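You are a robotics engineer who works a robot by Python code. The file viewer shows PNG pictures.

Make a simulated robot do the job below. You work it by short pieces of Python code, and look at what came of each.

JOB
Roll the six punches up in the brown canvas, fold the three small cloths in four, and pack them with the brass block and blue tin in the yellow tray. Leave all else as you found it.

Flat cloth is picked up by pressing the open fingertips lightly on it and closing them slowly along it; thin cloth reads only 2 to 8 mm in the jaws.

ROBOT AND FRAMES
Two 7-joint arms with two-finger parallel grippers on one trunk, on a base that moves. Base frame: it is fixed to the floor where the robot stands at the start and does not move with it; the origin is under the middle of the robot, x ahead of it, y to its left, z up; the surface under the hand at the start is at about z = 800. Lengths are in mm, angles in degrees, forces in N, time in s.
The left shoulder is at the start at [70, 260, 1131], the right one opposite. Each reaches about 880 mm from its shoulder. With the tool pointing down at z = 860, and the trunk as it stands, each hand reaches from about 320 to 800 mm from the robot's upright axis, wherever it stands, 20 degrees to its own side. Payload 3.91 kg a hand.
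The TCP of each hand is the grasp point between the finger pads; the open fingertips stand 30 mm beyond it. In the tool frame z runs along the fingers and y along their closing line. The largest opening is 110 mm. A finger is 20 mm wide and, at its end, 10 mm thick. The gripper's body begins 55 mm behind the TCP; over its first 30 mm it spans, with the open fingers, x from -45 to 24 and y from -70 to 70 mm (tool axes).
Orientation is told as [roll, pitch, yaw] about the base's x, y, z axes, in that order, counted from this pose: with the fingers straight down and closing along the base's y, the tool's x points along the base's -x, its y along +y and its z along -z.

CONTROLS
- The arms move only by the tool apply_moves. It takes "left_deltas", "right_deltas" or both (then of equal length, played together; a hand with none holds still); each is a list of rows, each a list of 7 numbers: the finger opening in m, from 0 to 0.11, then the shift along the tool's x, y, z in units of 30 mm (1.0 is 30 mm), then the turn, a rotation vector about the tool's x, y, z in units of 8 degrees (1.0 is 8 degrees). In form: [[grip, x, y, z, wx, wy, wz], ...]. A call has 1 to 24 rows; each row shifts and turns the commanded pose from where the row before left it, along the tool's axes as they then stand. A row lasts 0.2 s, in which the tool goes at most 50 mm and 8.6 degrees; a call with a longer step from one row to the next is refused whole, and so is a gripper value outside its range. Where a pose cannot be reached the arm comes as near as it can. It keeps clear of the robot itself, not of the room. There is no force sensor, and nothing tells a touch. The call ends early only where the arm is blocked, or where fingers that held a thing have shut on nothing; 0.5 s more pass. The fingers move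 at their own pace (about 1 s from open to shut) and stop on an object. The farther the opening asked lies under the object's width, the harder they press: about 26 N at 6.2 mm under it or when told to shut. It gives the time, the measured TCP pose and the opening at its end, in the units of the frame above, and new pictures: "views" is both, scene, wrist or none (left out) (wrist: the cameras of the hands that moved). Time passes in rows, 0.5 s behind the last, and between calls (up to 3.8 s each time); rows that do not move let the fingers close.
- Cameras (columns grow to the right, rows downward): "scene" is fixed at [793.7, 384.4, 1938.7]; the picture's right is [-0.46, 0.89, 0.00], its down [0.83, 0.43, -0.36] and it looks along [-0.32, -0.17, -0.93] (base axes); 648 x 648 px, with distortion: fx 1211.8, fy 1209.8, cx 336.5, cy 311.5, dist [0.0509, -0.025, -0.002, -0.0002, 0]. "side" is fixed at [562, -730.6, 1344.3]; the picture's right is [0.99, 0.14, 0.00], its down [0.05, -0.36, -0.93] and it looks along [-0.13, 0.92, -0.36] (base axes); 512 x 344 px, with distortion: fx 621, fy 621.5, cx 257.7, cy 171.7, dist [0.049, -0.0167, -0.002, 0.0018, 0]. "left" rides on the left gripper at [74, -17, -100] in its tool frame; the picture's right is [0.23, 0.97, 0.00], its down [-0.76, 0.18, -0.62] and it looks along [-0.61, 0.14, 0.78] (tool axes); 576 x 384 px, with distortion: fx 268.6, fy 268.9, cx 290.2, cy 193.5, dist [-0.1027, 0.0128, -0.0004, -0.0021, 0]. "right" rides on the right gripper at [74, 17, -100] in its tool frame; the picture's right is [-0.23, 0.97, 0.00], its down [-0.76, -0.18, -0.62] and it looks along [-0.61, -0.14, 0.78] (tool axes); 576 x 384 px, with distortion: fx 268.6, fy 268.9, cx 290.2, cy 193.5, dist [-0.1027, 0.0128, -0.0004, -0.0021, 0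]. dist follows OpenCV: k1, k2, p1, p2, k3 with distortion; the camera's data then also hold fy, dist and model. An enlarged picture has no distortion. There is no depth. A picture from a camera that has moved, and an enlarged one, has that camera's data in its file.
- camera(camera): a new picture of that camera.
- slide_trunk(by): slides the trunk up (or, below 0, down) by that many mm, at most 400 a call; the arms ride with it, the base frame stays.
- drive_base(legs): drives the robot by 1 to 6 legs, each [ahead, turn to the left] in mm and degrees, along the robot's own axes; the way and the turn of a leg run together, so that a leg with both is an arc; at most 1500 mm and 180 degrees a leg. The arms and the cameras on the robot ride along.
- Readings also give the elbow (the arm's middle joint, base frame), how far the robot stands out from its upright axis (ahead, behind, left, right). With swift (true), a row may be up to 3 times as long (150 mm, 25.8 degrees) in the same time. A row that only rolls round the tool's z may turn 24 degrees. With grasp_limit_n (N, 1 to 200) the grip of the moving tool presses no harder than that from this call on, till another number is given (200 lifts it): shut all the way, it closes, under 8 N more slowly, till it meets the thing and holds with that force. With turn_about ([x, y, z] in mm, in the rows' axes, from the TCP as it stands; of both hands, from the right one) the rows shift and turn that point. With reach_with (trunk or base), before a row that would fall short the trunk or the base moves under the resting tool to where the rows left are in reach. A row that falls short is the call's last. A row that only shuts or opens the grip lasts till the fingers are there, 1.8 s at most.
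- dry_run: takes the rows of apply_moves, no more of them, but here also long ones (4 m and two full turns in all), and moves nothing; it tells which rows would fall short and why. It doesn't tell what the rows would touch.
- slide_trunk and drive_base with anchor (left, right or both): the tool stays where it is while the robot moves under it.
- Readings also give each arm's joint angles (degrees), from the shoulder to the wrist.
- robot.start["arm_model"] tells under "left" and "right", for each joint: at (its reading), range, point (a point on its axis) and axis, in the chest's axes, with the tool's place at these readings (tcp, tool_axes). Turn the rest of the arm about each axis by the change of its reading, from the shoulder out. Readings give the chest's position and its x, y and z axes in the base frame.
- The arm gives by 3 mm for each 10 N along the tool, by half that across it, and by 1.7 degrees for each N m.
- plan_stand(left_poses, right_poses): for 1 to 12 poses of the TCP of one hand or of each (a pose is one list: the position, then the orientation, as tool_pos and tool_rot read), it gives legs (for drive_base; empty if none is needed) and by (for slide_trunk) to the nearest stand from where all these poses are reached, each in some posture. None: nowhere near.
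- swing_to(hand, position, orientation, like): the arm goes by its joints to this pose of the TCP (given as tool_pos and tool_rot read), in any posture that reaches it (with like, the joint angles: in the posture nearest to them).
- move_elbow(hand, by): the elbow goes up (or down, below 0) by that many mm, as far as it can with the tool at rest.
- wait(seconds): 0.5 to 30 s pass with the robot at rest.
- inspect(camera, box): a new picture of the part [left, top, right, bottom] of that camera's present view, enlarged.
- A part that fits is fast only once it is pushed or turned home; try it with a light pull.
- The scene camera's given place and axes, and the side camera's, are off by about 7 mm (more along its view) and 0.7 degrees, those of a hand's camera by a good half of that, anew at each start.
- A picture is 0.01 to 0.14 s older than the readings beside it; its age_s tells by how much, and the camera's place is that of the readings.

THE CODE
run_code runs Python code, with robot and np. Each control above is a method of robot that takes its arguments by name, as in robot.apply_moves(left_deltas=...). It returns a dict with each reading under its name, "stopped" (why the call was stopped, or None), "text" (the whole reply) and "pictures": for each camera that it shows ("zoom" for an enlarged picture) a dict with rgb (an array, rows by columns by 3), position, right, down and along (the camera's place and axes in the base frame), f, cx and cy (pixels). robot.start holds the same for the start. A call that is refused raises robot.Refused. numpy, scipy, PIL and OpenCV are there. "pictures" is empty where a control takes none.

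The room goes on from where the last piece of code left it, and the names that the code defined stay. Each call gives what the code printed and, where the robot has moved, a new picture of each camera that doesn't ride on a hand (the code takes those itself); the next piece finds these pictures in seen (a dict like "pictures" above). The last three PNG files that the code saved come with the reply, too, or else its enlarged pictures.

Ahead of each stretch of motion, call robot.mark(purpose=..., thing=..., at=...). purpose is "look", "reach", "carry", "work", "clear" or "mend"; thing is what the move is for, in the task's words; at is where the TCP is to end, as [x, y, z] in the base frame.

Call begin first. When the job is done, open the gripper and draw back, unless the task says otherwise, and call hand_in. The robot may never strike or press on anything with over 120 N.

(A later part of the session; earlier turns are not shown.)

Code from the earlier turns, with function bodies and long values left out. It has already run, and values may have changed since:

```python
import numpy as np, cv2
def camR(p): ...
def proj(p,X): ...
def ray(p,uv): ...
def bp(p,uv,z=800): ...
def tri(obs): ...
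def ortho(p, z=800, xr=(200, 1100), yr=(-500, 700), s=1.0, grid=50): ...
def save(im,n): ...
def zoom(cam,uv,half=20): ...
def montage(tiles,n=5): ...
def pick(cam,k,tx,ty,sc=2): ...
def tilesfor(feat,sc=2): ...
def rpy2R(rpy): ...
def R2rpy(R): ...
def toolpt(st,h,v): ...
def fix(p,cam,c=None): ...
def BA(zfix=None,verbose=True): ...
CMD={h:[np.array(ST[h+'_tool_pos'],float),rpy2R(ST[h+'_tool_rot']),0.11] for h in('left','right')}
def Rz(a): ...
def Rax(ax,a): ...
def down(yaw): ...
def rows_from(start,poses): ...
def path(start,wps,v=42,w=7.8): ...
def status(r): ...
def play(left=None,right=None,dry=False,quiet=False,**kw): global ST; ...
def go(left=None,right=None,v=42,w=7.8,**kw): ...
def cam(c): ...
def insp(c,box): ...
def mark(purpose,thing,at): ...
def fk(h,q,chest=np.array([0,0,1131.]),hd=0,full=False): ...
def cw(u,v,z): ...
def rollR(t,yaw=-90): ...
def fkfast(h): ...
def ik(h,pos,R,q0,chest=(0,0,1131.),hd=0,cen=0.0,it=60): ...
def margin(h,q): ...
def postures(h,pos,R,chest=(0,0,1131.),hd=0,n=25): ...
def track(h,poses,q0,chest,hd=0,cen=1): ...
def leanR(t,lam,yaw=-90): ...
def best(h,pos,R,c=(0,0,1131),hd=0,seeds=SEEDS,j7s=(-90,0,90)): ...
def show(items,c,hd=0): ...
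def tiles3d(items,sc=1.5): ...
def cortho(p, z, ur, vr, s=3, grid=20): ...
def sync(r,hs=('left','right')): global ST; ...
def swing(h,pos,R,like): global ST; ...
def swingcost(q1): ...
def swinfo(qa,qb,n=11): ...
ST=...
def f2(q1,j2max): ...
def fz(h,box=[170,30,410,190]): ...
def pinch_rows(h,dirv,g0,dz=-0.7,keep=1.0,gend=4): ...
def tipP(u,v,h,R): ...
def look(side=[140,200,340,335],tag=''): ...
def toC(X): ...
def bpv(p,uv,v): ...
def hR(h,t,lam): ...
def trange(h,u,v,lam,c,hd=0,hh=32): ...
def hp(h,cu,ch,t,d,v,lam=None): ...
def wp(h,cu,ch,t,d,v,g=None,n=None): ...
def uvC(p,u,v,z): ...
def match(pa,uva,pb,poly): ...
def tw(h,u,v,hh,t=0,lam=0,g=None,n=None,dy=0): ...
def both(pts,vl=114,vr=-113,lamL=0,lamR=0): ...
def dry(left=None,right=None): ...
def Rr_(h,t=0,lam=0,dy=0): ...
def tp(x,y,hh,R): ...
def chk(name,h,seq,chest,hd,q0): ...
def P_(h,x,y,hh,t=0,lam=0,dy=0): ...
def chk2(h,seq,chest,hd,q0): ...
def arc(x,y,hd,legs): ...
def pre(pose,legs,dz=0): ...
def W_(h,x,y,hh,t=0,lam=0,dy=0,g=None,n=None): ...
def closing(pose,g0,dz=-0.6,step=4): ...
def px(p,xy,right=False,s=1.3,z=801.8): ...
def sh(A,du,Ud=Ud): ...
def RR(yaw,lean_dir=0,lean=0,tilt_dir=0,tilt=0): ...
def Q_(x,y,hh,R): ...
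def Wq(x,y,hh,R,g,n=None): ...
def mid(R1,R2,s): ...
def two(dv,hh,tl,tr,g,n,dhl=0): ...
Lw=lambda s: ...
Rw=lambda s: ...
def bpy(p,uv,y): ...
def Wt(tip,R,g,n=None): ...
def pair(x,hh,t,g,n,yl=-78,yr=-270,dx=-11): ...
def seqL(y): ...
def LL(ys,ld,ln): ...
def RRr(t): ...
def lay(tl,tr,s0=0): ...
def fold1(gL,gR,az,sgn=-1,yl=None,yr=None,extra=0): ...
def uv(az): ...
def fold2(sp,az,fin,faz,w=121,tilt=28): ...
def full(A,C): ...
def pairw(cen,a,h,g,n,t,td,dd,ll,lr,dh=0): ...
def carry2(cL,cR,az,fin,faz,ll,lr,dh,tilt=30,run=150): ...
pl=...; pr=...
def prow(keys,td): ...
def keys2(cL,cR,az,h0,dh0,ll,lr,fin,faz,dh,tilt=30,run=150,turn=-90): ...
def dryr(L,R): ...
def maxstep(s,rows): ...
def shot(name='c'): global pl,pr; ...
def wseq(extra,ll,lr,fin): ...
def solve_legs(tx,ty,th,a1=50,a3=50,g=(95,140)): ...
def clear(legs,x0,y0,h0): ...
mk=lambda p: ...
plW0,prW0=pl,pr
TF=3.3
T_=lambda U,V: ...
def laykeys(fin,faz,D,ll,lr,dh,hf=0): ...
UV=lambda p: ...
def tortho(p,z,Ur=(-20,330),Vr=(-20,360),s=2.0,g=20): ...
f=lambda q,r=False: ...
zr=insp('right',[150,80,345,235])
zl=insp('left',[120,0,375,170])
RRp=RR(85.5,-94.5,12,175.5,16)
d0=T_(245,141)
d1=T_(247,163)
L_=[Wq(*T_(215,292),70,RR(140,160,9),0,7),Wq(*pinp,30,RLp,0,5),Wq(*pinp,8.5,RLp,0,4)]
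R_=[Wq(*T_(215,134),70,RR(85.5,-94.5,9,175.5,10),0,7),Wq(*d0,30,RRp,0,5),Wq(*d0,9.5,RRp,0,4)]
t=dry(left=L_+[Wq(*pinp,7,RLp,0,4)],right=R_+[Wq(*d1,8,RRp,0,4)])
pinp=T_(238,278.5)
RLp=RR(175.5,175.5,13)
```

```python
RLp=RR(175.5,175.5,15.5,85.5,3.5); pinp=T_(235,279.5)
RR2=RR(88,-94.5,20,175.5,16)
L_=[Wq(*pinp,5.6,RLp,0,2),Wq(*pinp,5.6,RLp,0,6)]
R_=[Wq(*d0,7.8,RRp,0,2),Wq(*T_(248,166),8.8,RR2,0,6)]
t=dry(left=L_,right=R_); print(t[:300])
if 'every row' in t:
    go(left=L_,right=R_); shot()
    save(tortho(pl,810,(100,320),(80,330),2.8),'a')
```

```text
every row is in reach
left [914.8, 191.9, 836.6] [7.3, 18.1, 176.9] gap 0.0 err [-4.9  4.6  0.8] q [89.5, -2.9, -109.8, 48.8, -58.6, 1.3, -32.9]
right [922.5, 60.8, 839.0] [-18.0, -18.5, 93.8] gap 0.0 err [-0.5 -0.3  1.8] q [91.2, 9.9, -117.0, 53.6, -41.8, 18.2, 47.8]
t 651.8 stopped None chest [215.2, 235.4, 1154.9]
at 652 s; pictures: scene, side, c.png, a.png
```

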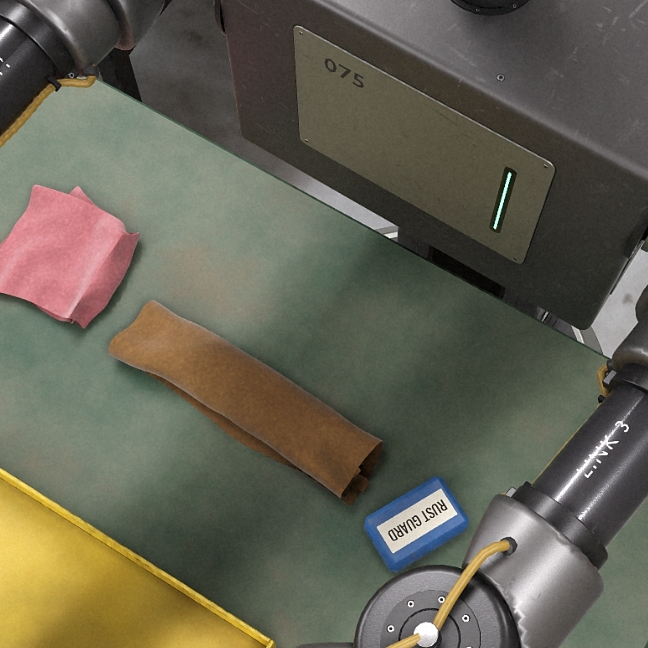

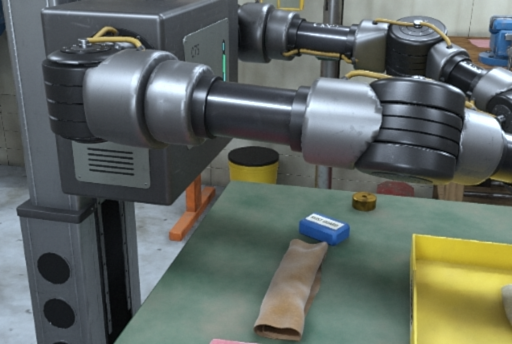

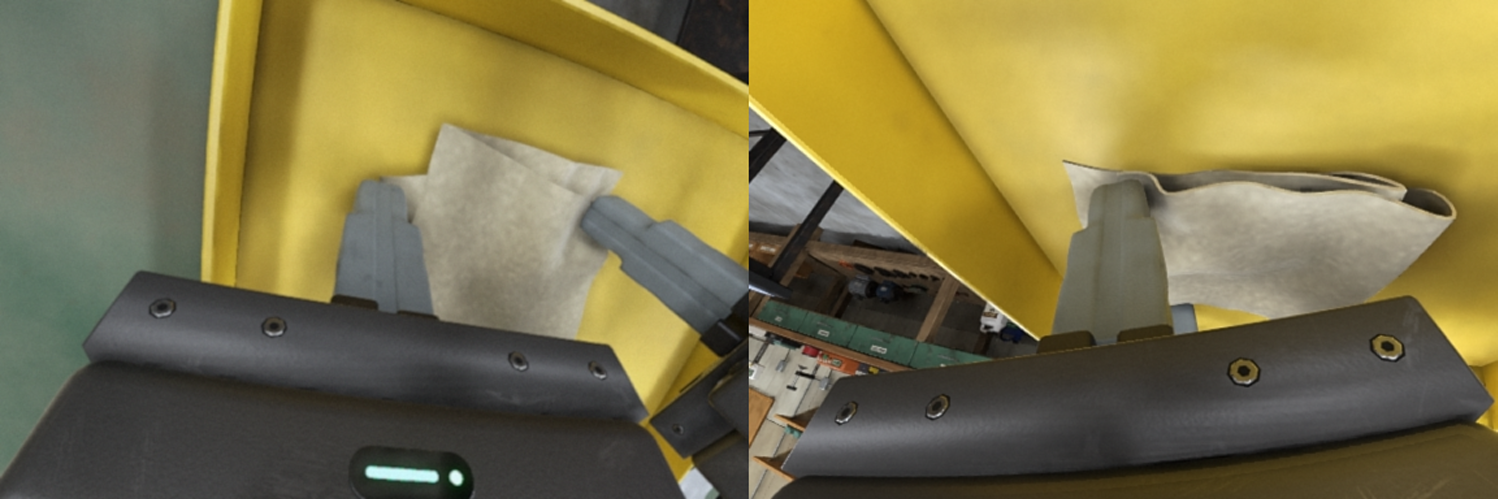

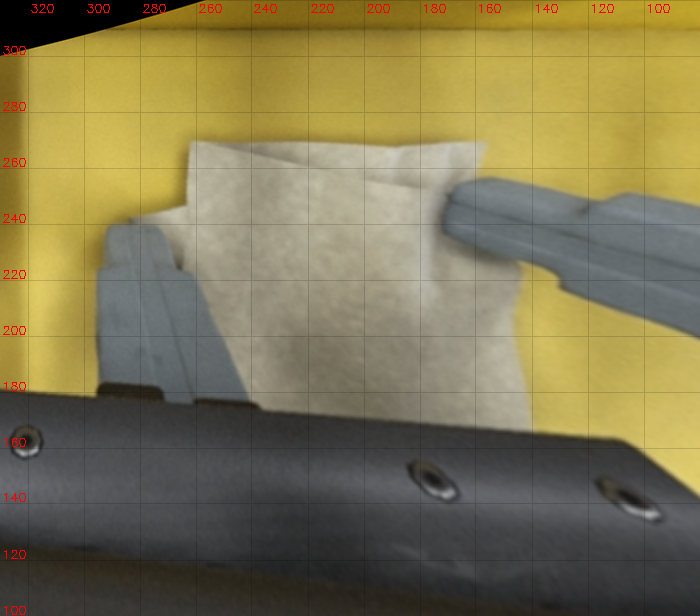

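```python
L_=[Wq(*T_(233,282),30,RLp,0,2),Wq(*T_(170,320),110,RR(160,160,8),20,4)]
R_=[Wq(*T_(246,162),32,RR2,0,2),Wq(*T_(180,110),115,RR(85.5,-94.5,8,175.5,6),30,4)]
t=dry(left=L_,right=R_); print(t[:300])
if 'every row' in t:
    mark('clear','white cloth',R_[-1][0].round().tolist())
    go(left=L_,right=R_); shot()
    save(np.hstack([tortho(p,810,(100,320),(80,330),2.8) for p in (pl,pr)]),'a')
```

```text
every row is in reach
!! time: 654.3
left_tool_pos: [852.8, 243.3, 935.6]
left_tool_rot: [2.4, 11.5, 159.8]
left_finger_gap: 20.1
left_joint angles: [101.8, 8.4, -105.0, 73.9, -71.4, 7.3, -37.5]
left_elbow: [686.0, 473.0, 1225.0]
right_tool_pos: [855.4, 15.9, 945.7]
right_tool_rot: [-6.1, -7.9, 86.6]
right_finger_gap: 29.9
right_joint angles: [106.1, 13.9, -115.8, 68.3, -64.5, 22.3, 55.8]
right_elbow: [613.0, -132.0, 1246.0]
left joints allow a turn about the tool's z of: [160.0, -210.0]
right joints allow a turn about the tool's z of: [120.0, -240.0]
trunk travel left (down, up): [-662.0, 278.0]
robot x, y, heading: [216.4, 237.2, -6.1]
stands out: [710.0, 280.0, 360.0, 410.0]
chest position: [216.4, 235.2, 1154.9]
chest axes: [[0.9945, -0.1044, -0.0005], [0.1044, 0.9945, 0.0001], [0.0005, -0.0002, 1.0]]
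Traceback (most recent call last):
  File "code256", line 6, in <module>
    go(left=L_,right=R_); shot()
    ~~^^^^^^^^^^^^^^^^^^
  File "code7", line 60, in go
    return play(path(CMD['left'],left,v,w) if left else None,path(CMD['right'],right,v,w) if right else None,**kw)
  File "code7", line 56, in play
    raise Exception('stopped/short')
Exception: stopped/short
at 654 s; pictures: scene, side
```

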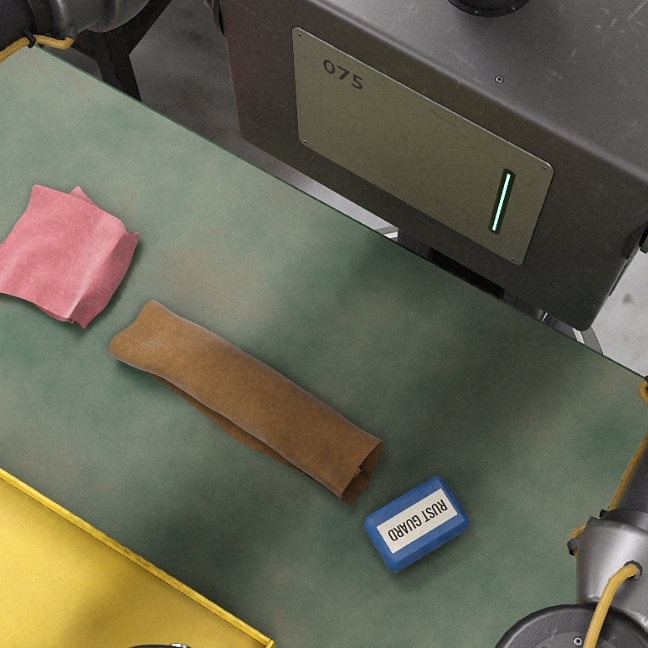

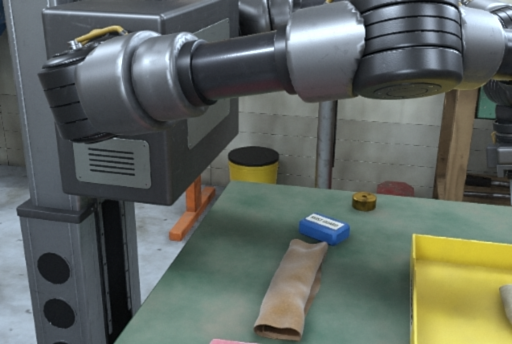

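```python
shot()
save(np.hstack([tortho(p,810,(100,320),(80,330),2.8) for p in (pl,pr)]),'a')
```

```text
at 654 s; pictures: c.png, a.png
```

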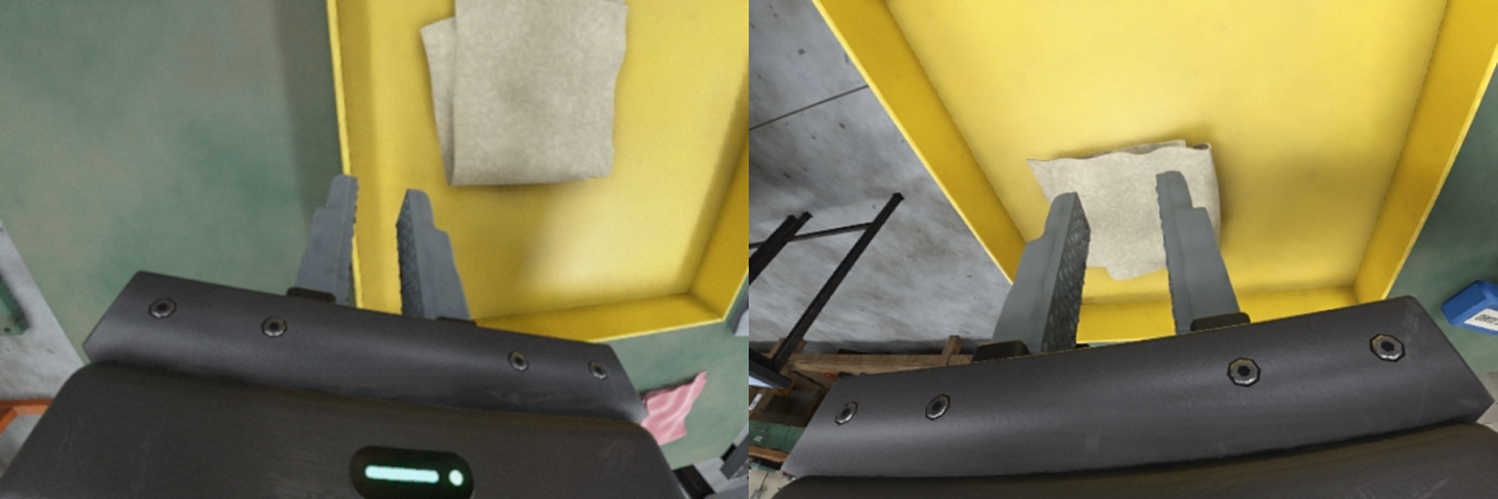

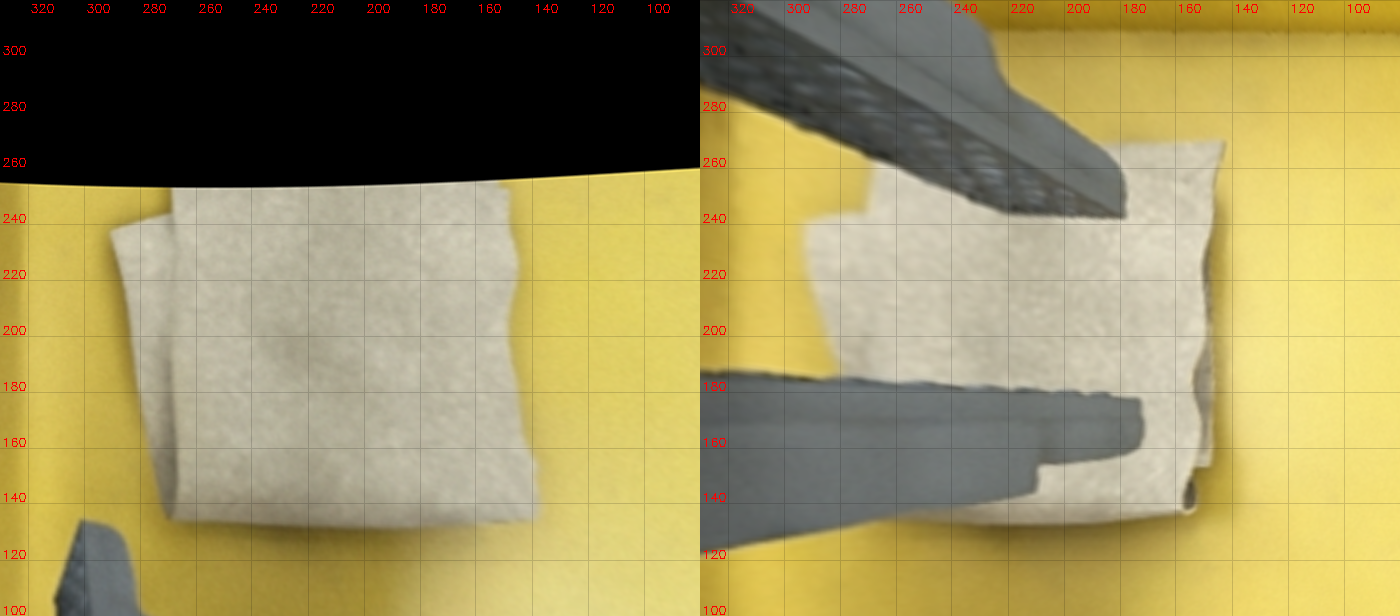

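```python
ps=cam('scene')
z1=insp('scene',[0,165,190,355]); z2=insp('scene',[90,280,400,520]); z3=insp('scene',[340,455,490,605])
save(ortho(z1,z=809,xr=(360,560),yr=(-200,20),s=3.5,grid=20),'a')
save(ortho(z2,z=815,xr=(430,590),yr=(-30,300),s=3.5,grid=20),'b')
save(ortho(z3,z=830,xr=(480,620),yr=(270,410),s=4,grid=20),'c')
```

```text
at 654 s; pictures: a.png, b.png, c.png
```

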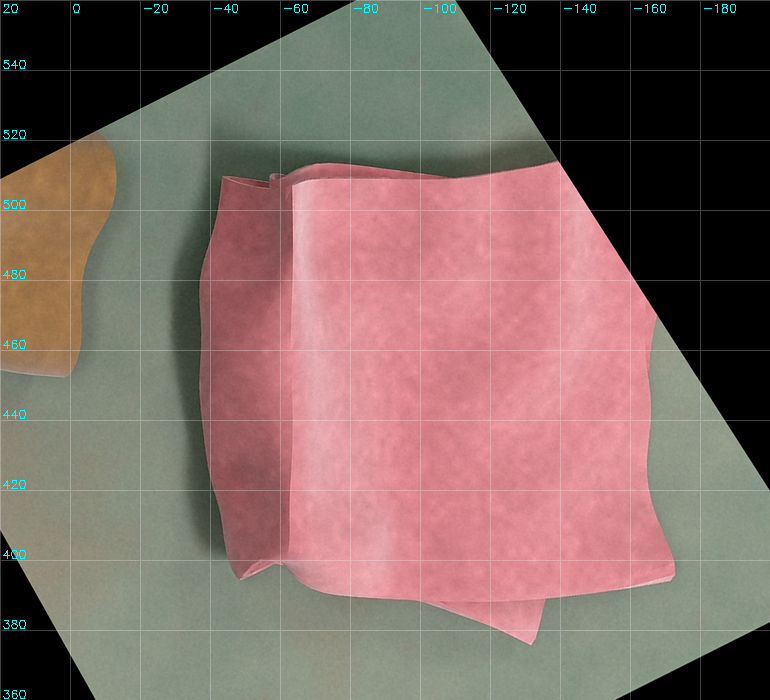

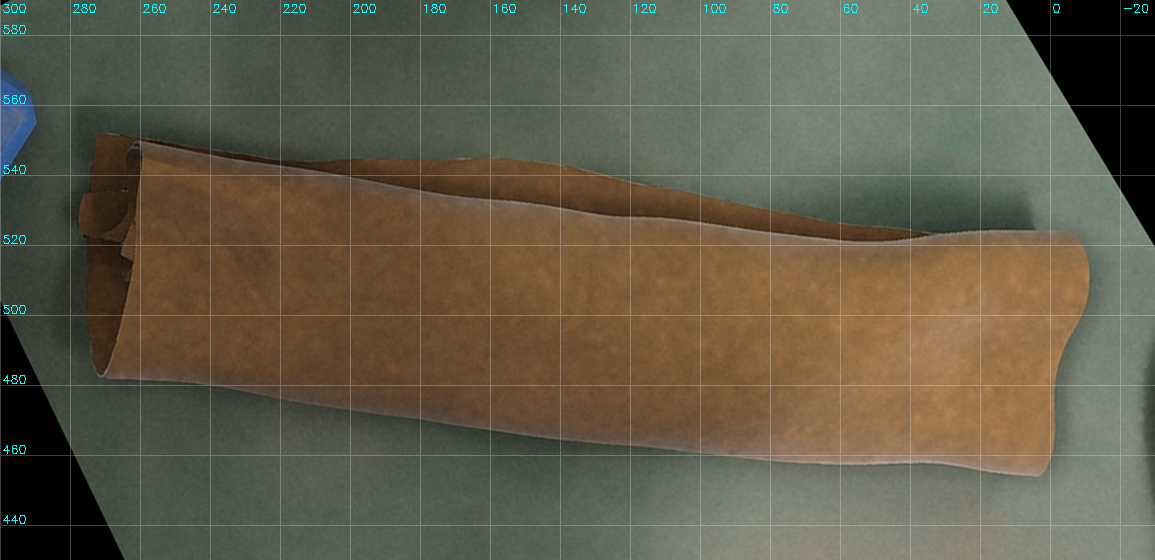

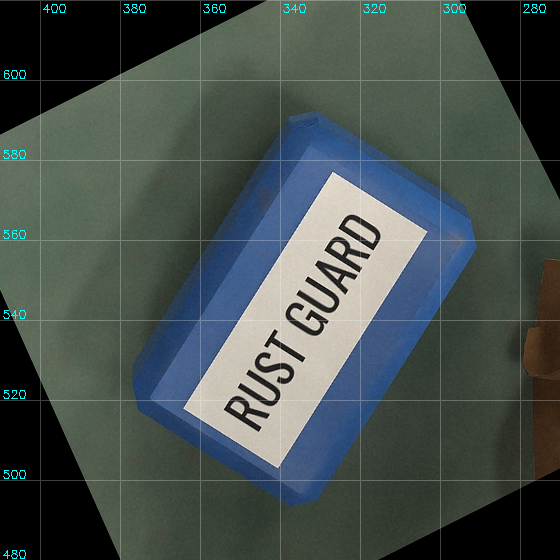

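```python
def lay1(fin,faz,yaw,hf,tmax=22,hl=82,run=108,relu=22):
    """single hand lay-down toward azimuth faz+180; hl = hanging length below the tips"""
    uf,vf=uv(faz); td=faz+180
    F=lambda du,h,t,g,n: Wq(*(fin+uf*du),h+hf,RR(yaw,0,0,td,t),g,n)
    return [F(run-10,hl+45,tmax*0.6,0,4),F(run,hl+3,tmax*0.85,0,3),F(run-32,hl-14,tmax,0,2),F(50,40,tmax,0,3),F(24,15,tmax,0,3),F(0,11,tmax,0,3)],[F(-5,15,tmax-4,22,2),F(-relu+8,17,10,30,2),F(-relu+10,70,2,34,3)]
bx,by,bh=ST['robot x, y, heading']
for yaw in(0,180):
  for ch in(1260,1300,1340):
    c=[bx,by-2,ch]
    lay,rel=lay1(T_(50,74),-4.5,yaw+85.5,TF)
    s=[CMD['right'],Wq(452,-131,60,RR(yaw,-90,15),44),Wq(452,-131,8,RR(yaw,-90,15),44),Wq(452,-104,8,RR(yaw,-90,15),44),Wq(452,-48,0,RR(yaw),44),Wq(452,-60,120,RR(yaw),0),Wq(640,-30,165,RR(yaw+50),0)]+lay+rel
    print(yaw,ch,chk2('right',s,c,bh,ST['right_joint angles'])[0])
eL=np.array([513,246.]); eR=np.array([489,20.])
for ch in(1260,1300,1340):
    c=[bx,by-2,ch]
    for h,e,y,q in(('left',eL,85,[100,5,-120,120,-55,-10,-40]),('left',eL,265,[100,5,-120,120,-55,-10,120]),('right',eR,85,[100,5,-120,120,-55,-10,60])):
        s=[Wq(*e,80,RR(y),82),Wq(*e,0,RR(y),82),Wq(*e,90,RR(y),0)]
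        qa,_,_=ik(h,s[0][0],s[0][1],q,c,bh,cen=1); print(ch,h,y,chk2(h,s,c,bh,qa))
```

```text
0 1260 [5, 8, 10, -18, -56, -10, 22, 25, 26, 26, 26, 25, 24, 24, 23]
0 1300 [11, 13, 16, -6, -49, 1, 22, 26, 27, 27, 28, 27, 25, 24, 23]
0 1340 [17, 20, 23, 8, -33, 6, 23, 27, 29, 30, 31, 30, 27, 25, 23]
180 1260 [5, 8, 10, 4, -52, -9, 22, 25, 27, 27, 27, 26, 25, 24, 23]
180 1300 [11, 13, 16, 12, -33, 2, 22, 27, 28, 29, 29, 28, 26, 25, 23]
180 1340 [17, 19, 23, 19, -9, 6, 23, 28, 31, 32, 33, 33, 29, 26, 24]
1260 left 85 ([16, 13], array([  99.1352464 ,   -7.51964986, -118.93088856,  131.15250561,
        -60.7952391 ,  -11.98834367,  -45.70678142]))
1260 left 265 ([16, 13], array([  99.09835548,   -7.46251908, -118.89485915,  131.14082442,
        -60.85398699,  -11.98197537,  134.24363313]))
1260 right 85 ([3, -7], array([ 108.98563296,    4.61499388, -146.        ,  143.        ,
        -37.2157492 ,  -24.11107417,  114.75837737]))
1300 left 85 ([17, 16], array([  91.98817128,   -7.14772154, -121.46843614,  126.87281767,
        -62.55861684,  -16.71689705,  -49.54344707]))
1300 left 265 ([17, 16], array([  91.84696956,   -7.02434859, -121.30074665,  126.85661081,
        -62.7979714 ,  -16.72604892,  130.39306556]))
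1300 right 85 ([9, 3], array([  90.52864592,   16.46056108, -127.35593692,  140.7731755 ,
        -63.95267685,  -27.55101122,  116.53924852]))
1340 left 85 ([18, 17], array([  83.77967957,   -5.31639756, -121.74278919,  121.6491669 ,
        -65.827055  ,  -21.20330551,  -54.7643526 ]))
1340 left 265 ([18, 16], array([  83.33539575,   -5.00476993, -121.17652504,  121.60499872,
        -66.57516823,  -21.30077345,  125.09560884]))
1340 right 85 ([15, 9], array([  82.97601403,   18.54452487, -126.58697205,  134.93274587,
        -65.10915915,  -31.44650711,  110.38676554]))
at 654 s; pictures: none, as the robot has not moved
```

```python
for back in(95,115,135):
  x,y,_=arc(bx,by,bh,[[-back,0]]); c=[x,y-2,1165]
  for yaw in(0,180):
    lay,rel=lay1(T_(50,74),-4.5,yaw+85.5,TF)
    s=[Wq(452,-131,100,RR(yaw,-90,15),44),Wq(452,-131,8,RR(yaw,-90,15),44),Wq(452,-104,8,RR(yaw,-90,15),44),Wq(452,-48,0,RR(yaw),44),Wq(460,-60,120,RR(yaw),0),Wq(640,-30,165,RR(yaw+50),0)]+lay+rel
    qa,_,_=ik('right',s[0][0],s[0][1],[100,10,-120,120,-55,-10,140-yaw],c,bh,cen=1)
    print(back,yaw,chk2('right',s,c,bh,qa)[0])
  for h,e,yy,q in(('left',eL,85,[100,5,-120,120,-55,-10,-40]),('right',eR,85,[100,5,-120,120,-55,-10,60])):
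        s=[Wq(*e,80,RR(yy),82),Wq(*e,0,RR(yy),82),Wq(*e,90,RR(yy),0)]
        qa,_,_=ik(h,s[0][0],s[0][1],q,c,bh,cen=1); print('   ',h,chk2(h,s,c,bh,qa)[0])
```

```text
95 0 [12, 14, -16, -21, 15, 20, 22, 24, 25, 25, 25, 24, 23, 21]
95 180 [12, 14, 8, 3, 15, 20, 23, 25, 26, 26, 26, 25, 24, 21]
    left [23, 23]
    right [12, 10]
115 0 [16, 18, -8, -14, 19, 17, 22, 24, 25, 25, 25, 24, 23, 20]
115 180 [16, 18, 12, 7, 20, 15, 20, 26, 26, 27, 26, 25, 24, 21]
    left [24, 24]
    right [16, 14]
135 0 [20, 22, 1, -5, 7, 4, 9, 24, 25, 25, 25, 24, 23, 19]
135 180 [20, 22, 16, 11, 19, 2, 6, 25, 27, 27, 27, 25, 24, 20]
    left [24, 24]
    right [20, 18]
at 654 s; pictures: none, as the robot has not moved
```

```python
mark('reach','pink cloth',[452,-139,838])
r=robot.drive_base(legs=[[-115,0]]); sync(r); print(r['robot x, y, heading'],r['stopped'],r['left_tool_pos'],r['right_tool_pos'])
Rd=RR(180,-90,15)
R_=[Wq(600,-60,115,RR(130,-90,10),44,6),Wq(470,-128,70,RR(175,-90,15),44,6),Wq(452,-133,30,Rd,44,3)]
L_=[Wq(640,290,125,RR(215,120,6),60,8),Wq(520,255,110,RR(264,84,2),82,7)]
t=dry(left=L_,right=R_); print(t[:400])
if 'every row' in t:
    go(left=L_,right=R_); shot()
    save(ortho(pr,z=806,xr=(360,560),yr=(-200,20),s=3.5,grid=20),'a')
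```

```text
[99.3, 251.0, -6.1] None [738.5, 255.3, 934.8] [740.8, 27.8, 945.2]
every row is in reach
left [520.5, 255.6, 940.6] [-0.1, -2.1, -96.0] gap 81.9 err [ 0.4 -0.4 -0.7] q [109.2, 8.6, -105.9, 118.0, -67.7, 10.3, 109.0]
right [452.0, -140.9, 859.9] [-14.9, 0.1, 179.9] gap 43.5 err [ 0.  -0.1 -0.4] q [105.1, 64.3, -122.0, 125.4, -59.4, 3.9, -37.6]
t 660.4 stopped None chest [101.1, 247.3, 1163.1]
at 660 s; pictures: scene, side, c.png, a.png
```

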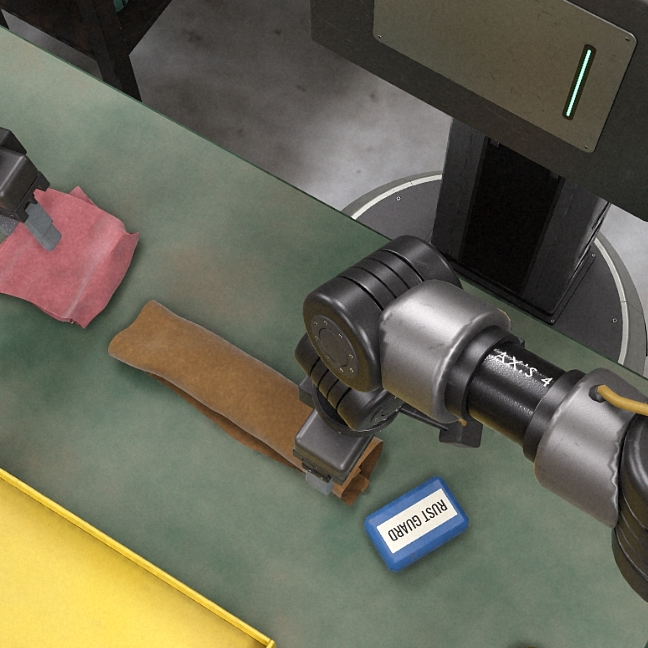

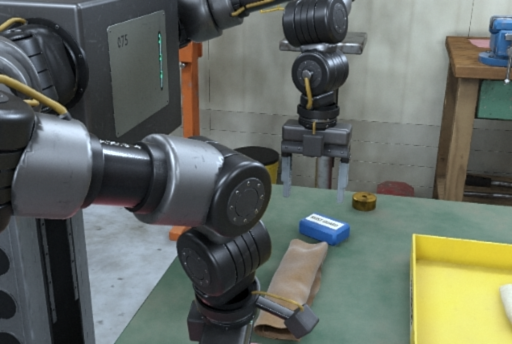

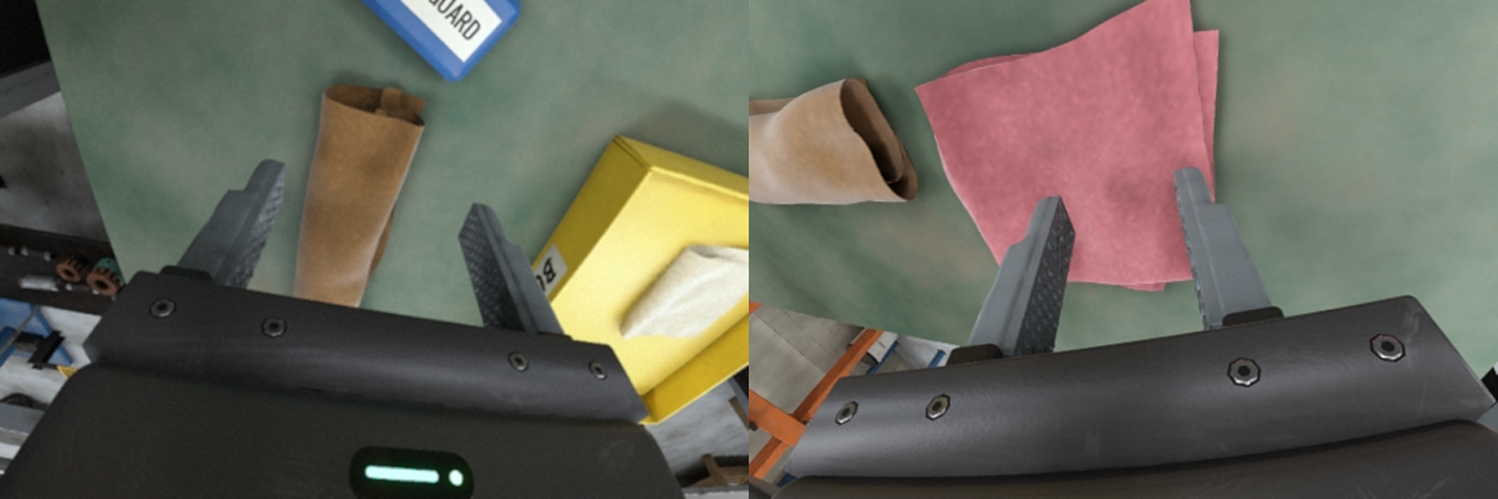

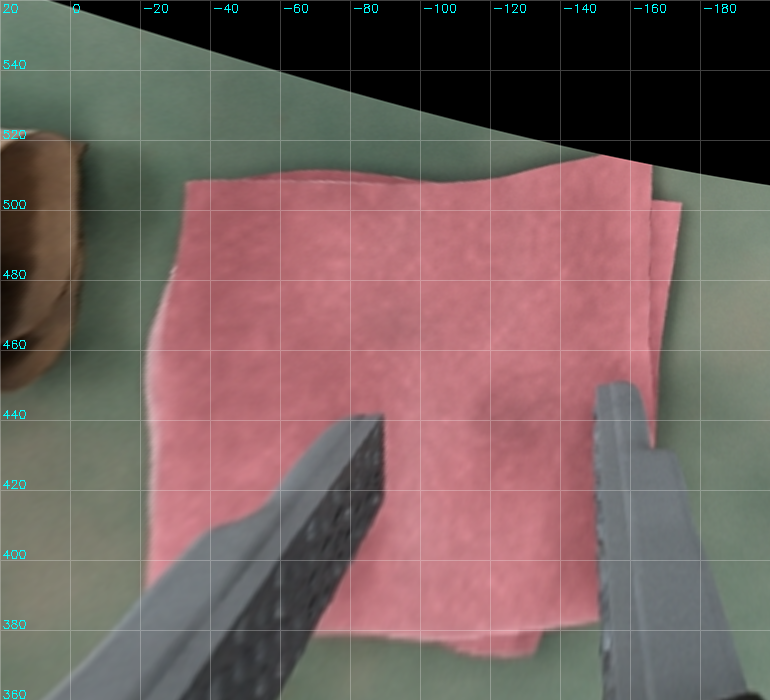

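```python
R_=[Wq(452,-133,8.2,Rd,44,4),Wq(452,-133,8.0,Rd,44,1),Wq(452,-106,8.6,Rd,44,6),Wq(452,-106,8.6,Rd,44,1),Wq(452,-106,30,Rd,44,2),Wq(454,-62,52,RR(180,-90,3),46,3)]
t=dry(right=R_); print(t[:400])
if 'every row' in t:
    mark('mend','pink cloth',R_[2][0].round().tolist())
    go(right=R_); shot()
    z1=insp('scene',[0,165,190,355])
    save(np.hstack([ortho(p,z=807,xr=(360,560),yr=(-200,20),s=3.2,grid=20) for p in (pr,z1)]),'a')
```

```text
every row is in reach
left [520.1, 255.8, 941.0] [-0.1, -2.1, -96.0] gap 81.9 err [-0.  -0.2 -0.3] q [108.2, 8.4, -106.5, 117.9, -67.5, 9.1, 108.9]
right [454.2, -63.8, 882.5] [-3.1, 0.0, 179.7] gap 46.6 err [ 0.2 -0.2 -0.8] q [106.0, 43.6, -120.2, 134.5, -65.2, -4.2, -9.0]
t 664.7 stopped None chest [101.1, 247.7, 1171.9]
at 665 s; pictures: scene, side, c.png, a.png
```

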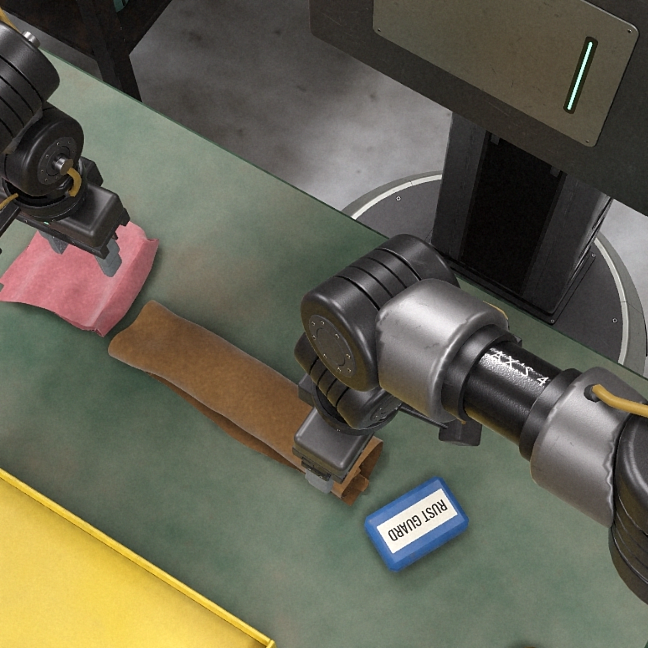

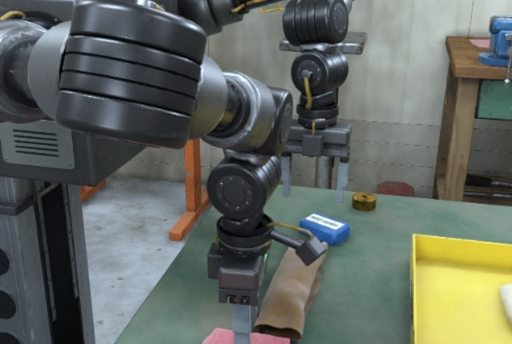

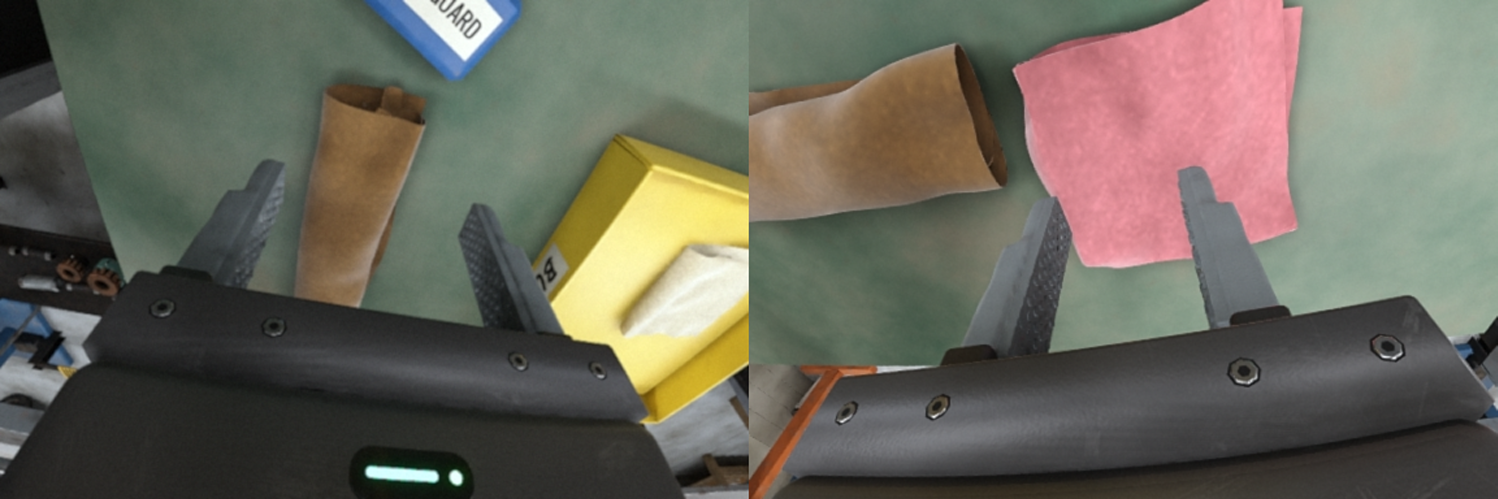

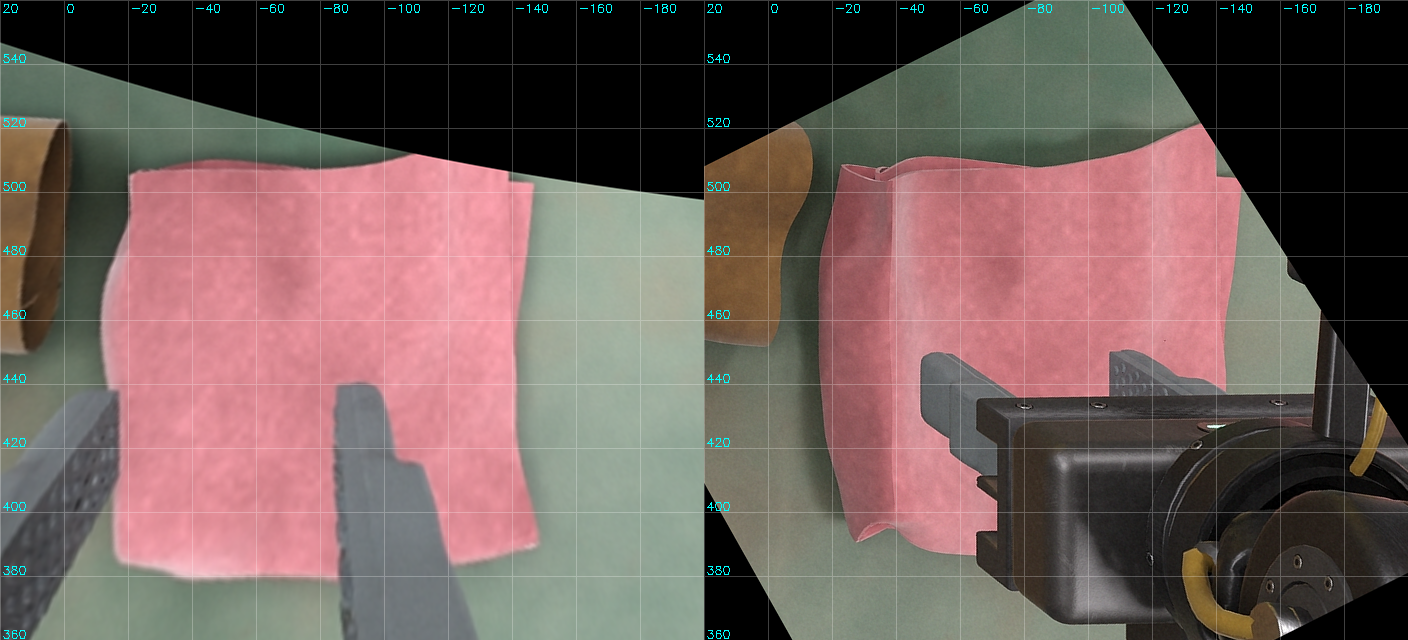

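```python
def edgegrip(edge,az,yaw,g0,hin,move='inner',tl=4,step=4):
    """edge: point of the outer finger's inner face; az: azimuth from the cloth toward the crease"""
    e=uv(az)[0]; R=RR(yaw,az,tl); s=np.sin(np.radians(tl))
    def P(g,h=None,n=1):
        c=edge-e*g/2 if move=='inner' else edge-e*(g0-g/2)
        return Wq(*c,(hin-g/2*s) if h is None else h,R,g,n)
    pre_=[P(g0,24,3),P(g0,None,4),P(g0)]
    cl=[P(g) for g in np.arange(g0-step,9,-float(step))]
    last=P(5); cl+=[(last[0],last[1],0,1),(last[0],last[1],0,1)]
    return pre_,cl
pre_,cl=edgegrip(np.array([446,-14.]),90,180,40,3.3)
t=dry(right=pre_+cl); print(t[:400])
if 'every row' in t:
    mark('reach','pink cloth',cl[-1][0].round().tolist())
    go(right=pre_+cl); shot()
    z=insp('right',[170,20,410,220]); save(cv2.resize(z['rgb'],None,fx=1.6,fy=1.6,interpolation=cv2.INTER_CUBIC),'b')
    z1=insp('scene',[0,175,190,365]); save(z1['rgb'],'a')
```

```text
every row is in reach
left [519.8, 255.8, 941.1] [-0.1, -2.1, -96.0] gap 81.9 err [-0.3 -0.2 -0.2] q [108.2, 8.4, -106.5, 117.9, -67.5, 9.1, 108.9]
right [446.5, -15.0, 835.4] [4.3, 0.2, -180.0] gap 4.8 err [ 0.5 -0.6  1. ] q [98.5, 26.8, -122.0, 133.1, -68.1, -12.7, 6.2]
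t 668.2 stopped None chest [100.7, 247.5, 1171.9]
at 668 s; pictures: scene, side, c.png, b.png, a.png
```

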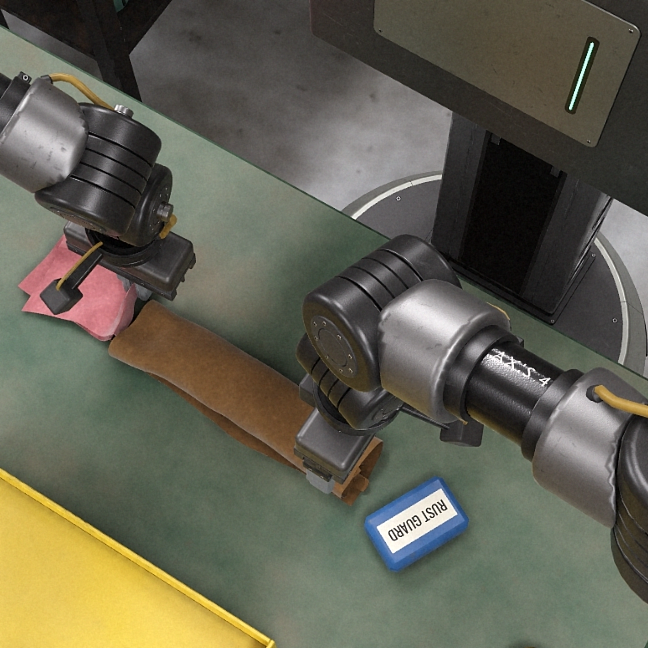

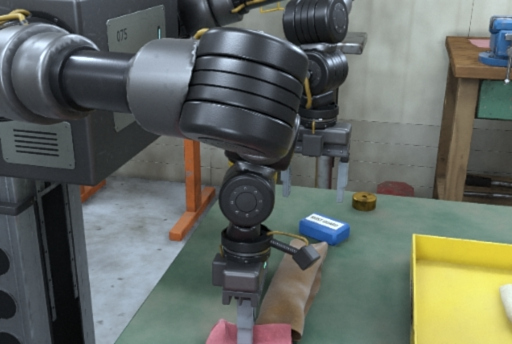

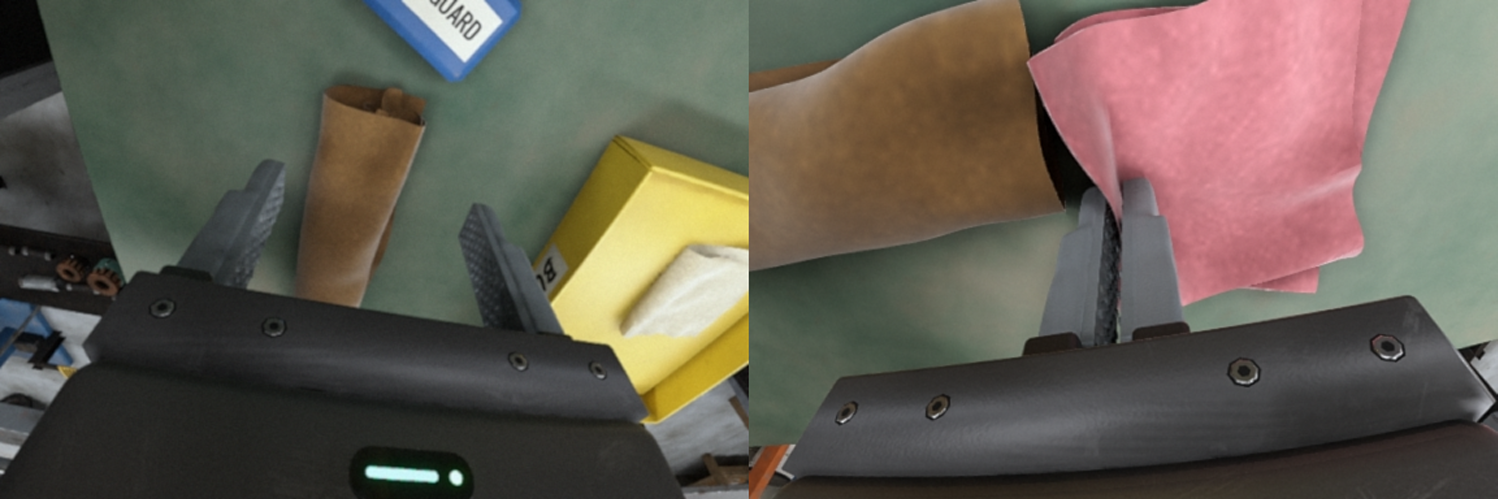

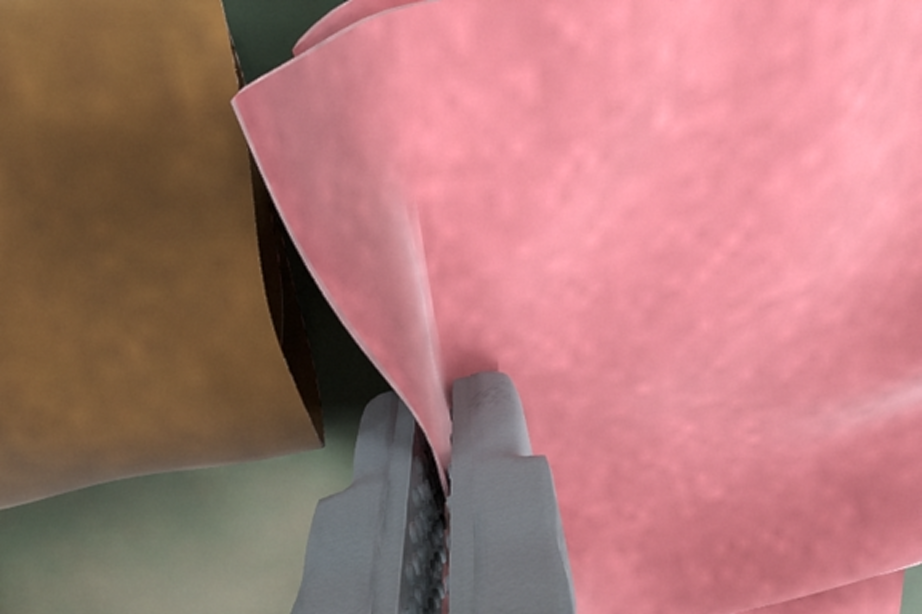

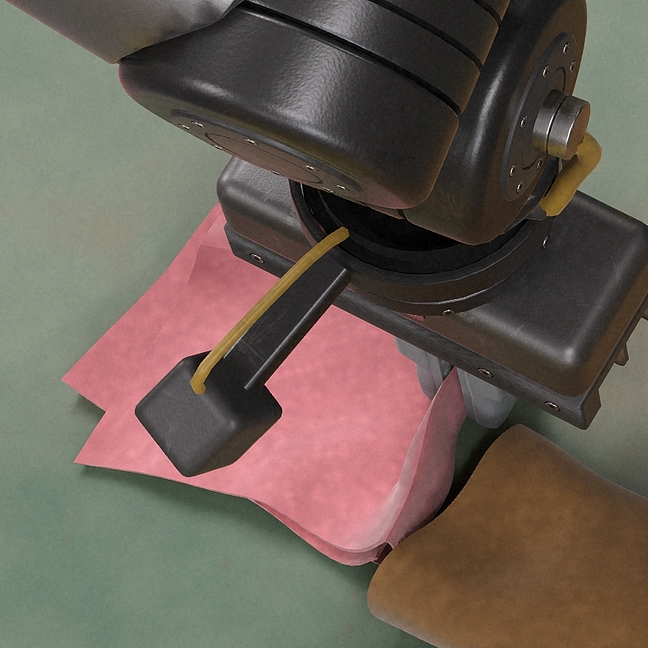

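```python
finP=T_(48,74)
layP,relP=lay1(finP,-4.5,265.5,TF,tmax=20,hl=100,run=128)
R_=[Wq(446,-22,30,RR(180,90,4),0,2),Wq(452,-50,118,RR(182,90,2),0,4),Wq(560,-40,165,RR(222),0,6),Wq(*T_(60,74),172,RR(262,175.5,4),0,6)]
t=dry(right=R_); t2=dry(right=R_+layP+relP); print(t[:300],t2[:300])
if 'every row' in t:
    mark('carry','pink cloth',layP[-1][0].round().tolist())
    go(right=R_[:2]); shot()
    z=insp('right',[150,0,450,220]); save(cv2.resize(z['rgb'],None,fx=1.6,fy=1.6,interpolation=cv2.INTER_CUBIC),'b')
    z1=insp('scene',[0,175,190,365]); save(z1['rgb'],'a')
```

```text
every row is in reach every row is in reach
left [519.7, 255.3, 941.3] [-0.1, -2.1, -96.0] gap 81.9 err [-0.4 -0.7  0. ] q [108.4, 8.5, -106.4, 117.9, -67.5, 9.3, 108.9]
right [451.5, -49.5, 949.2] [2.0, 0.0, -178.1] gap 3.1 err [-0.5 -0.5 -0.1] q [116.6, 37.5, -117.0, 139.2, -69.8, 6.3, -0.2]
t 669.8 stopped None chest [100.7, 246.9, 1170.6]
at 672 s; pictures: scene, side, c.png, b.png, a.png
```

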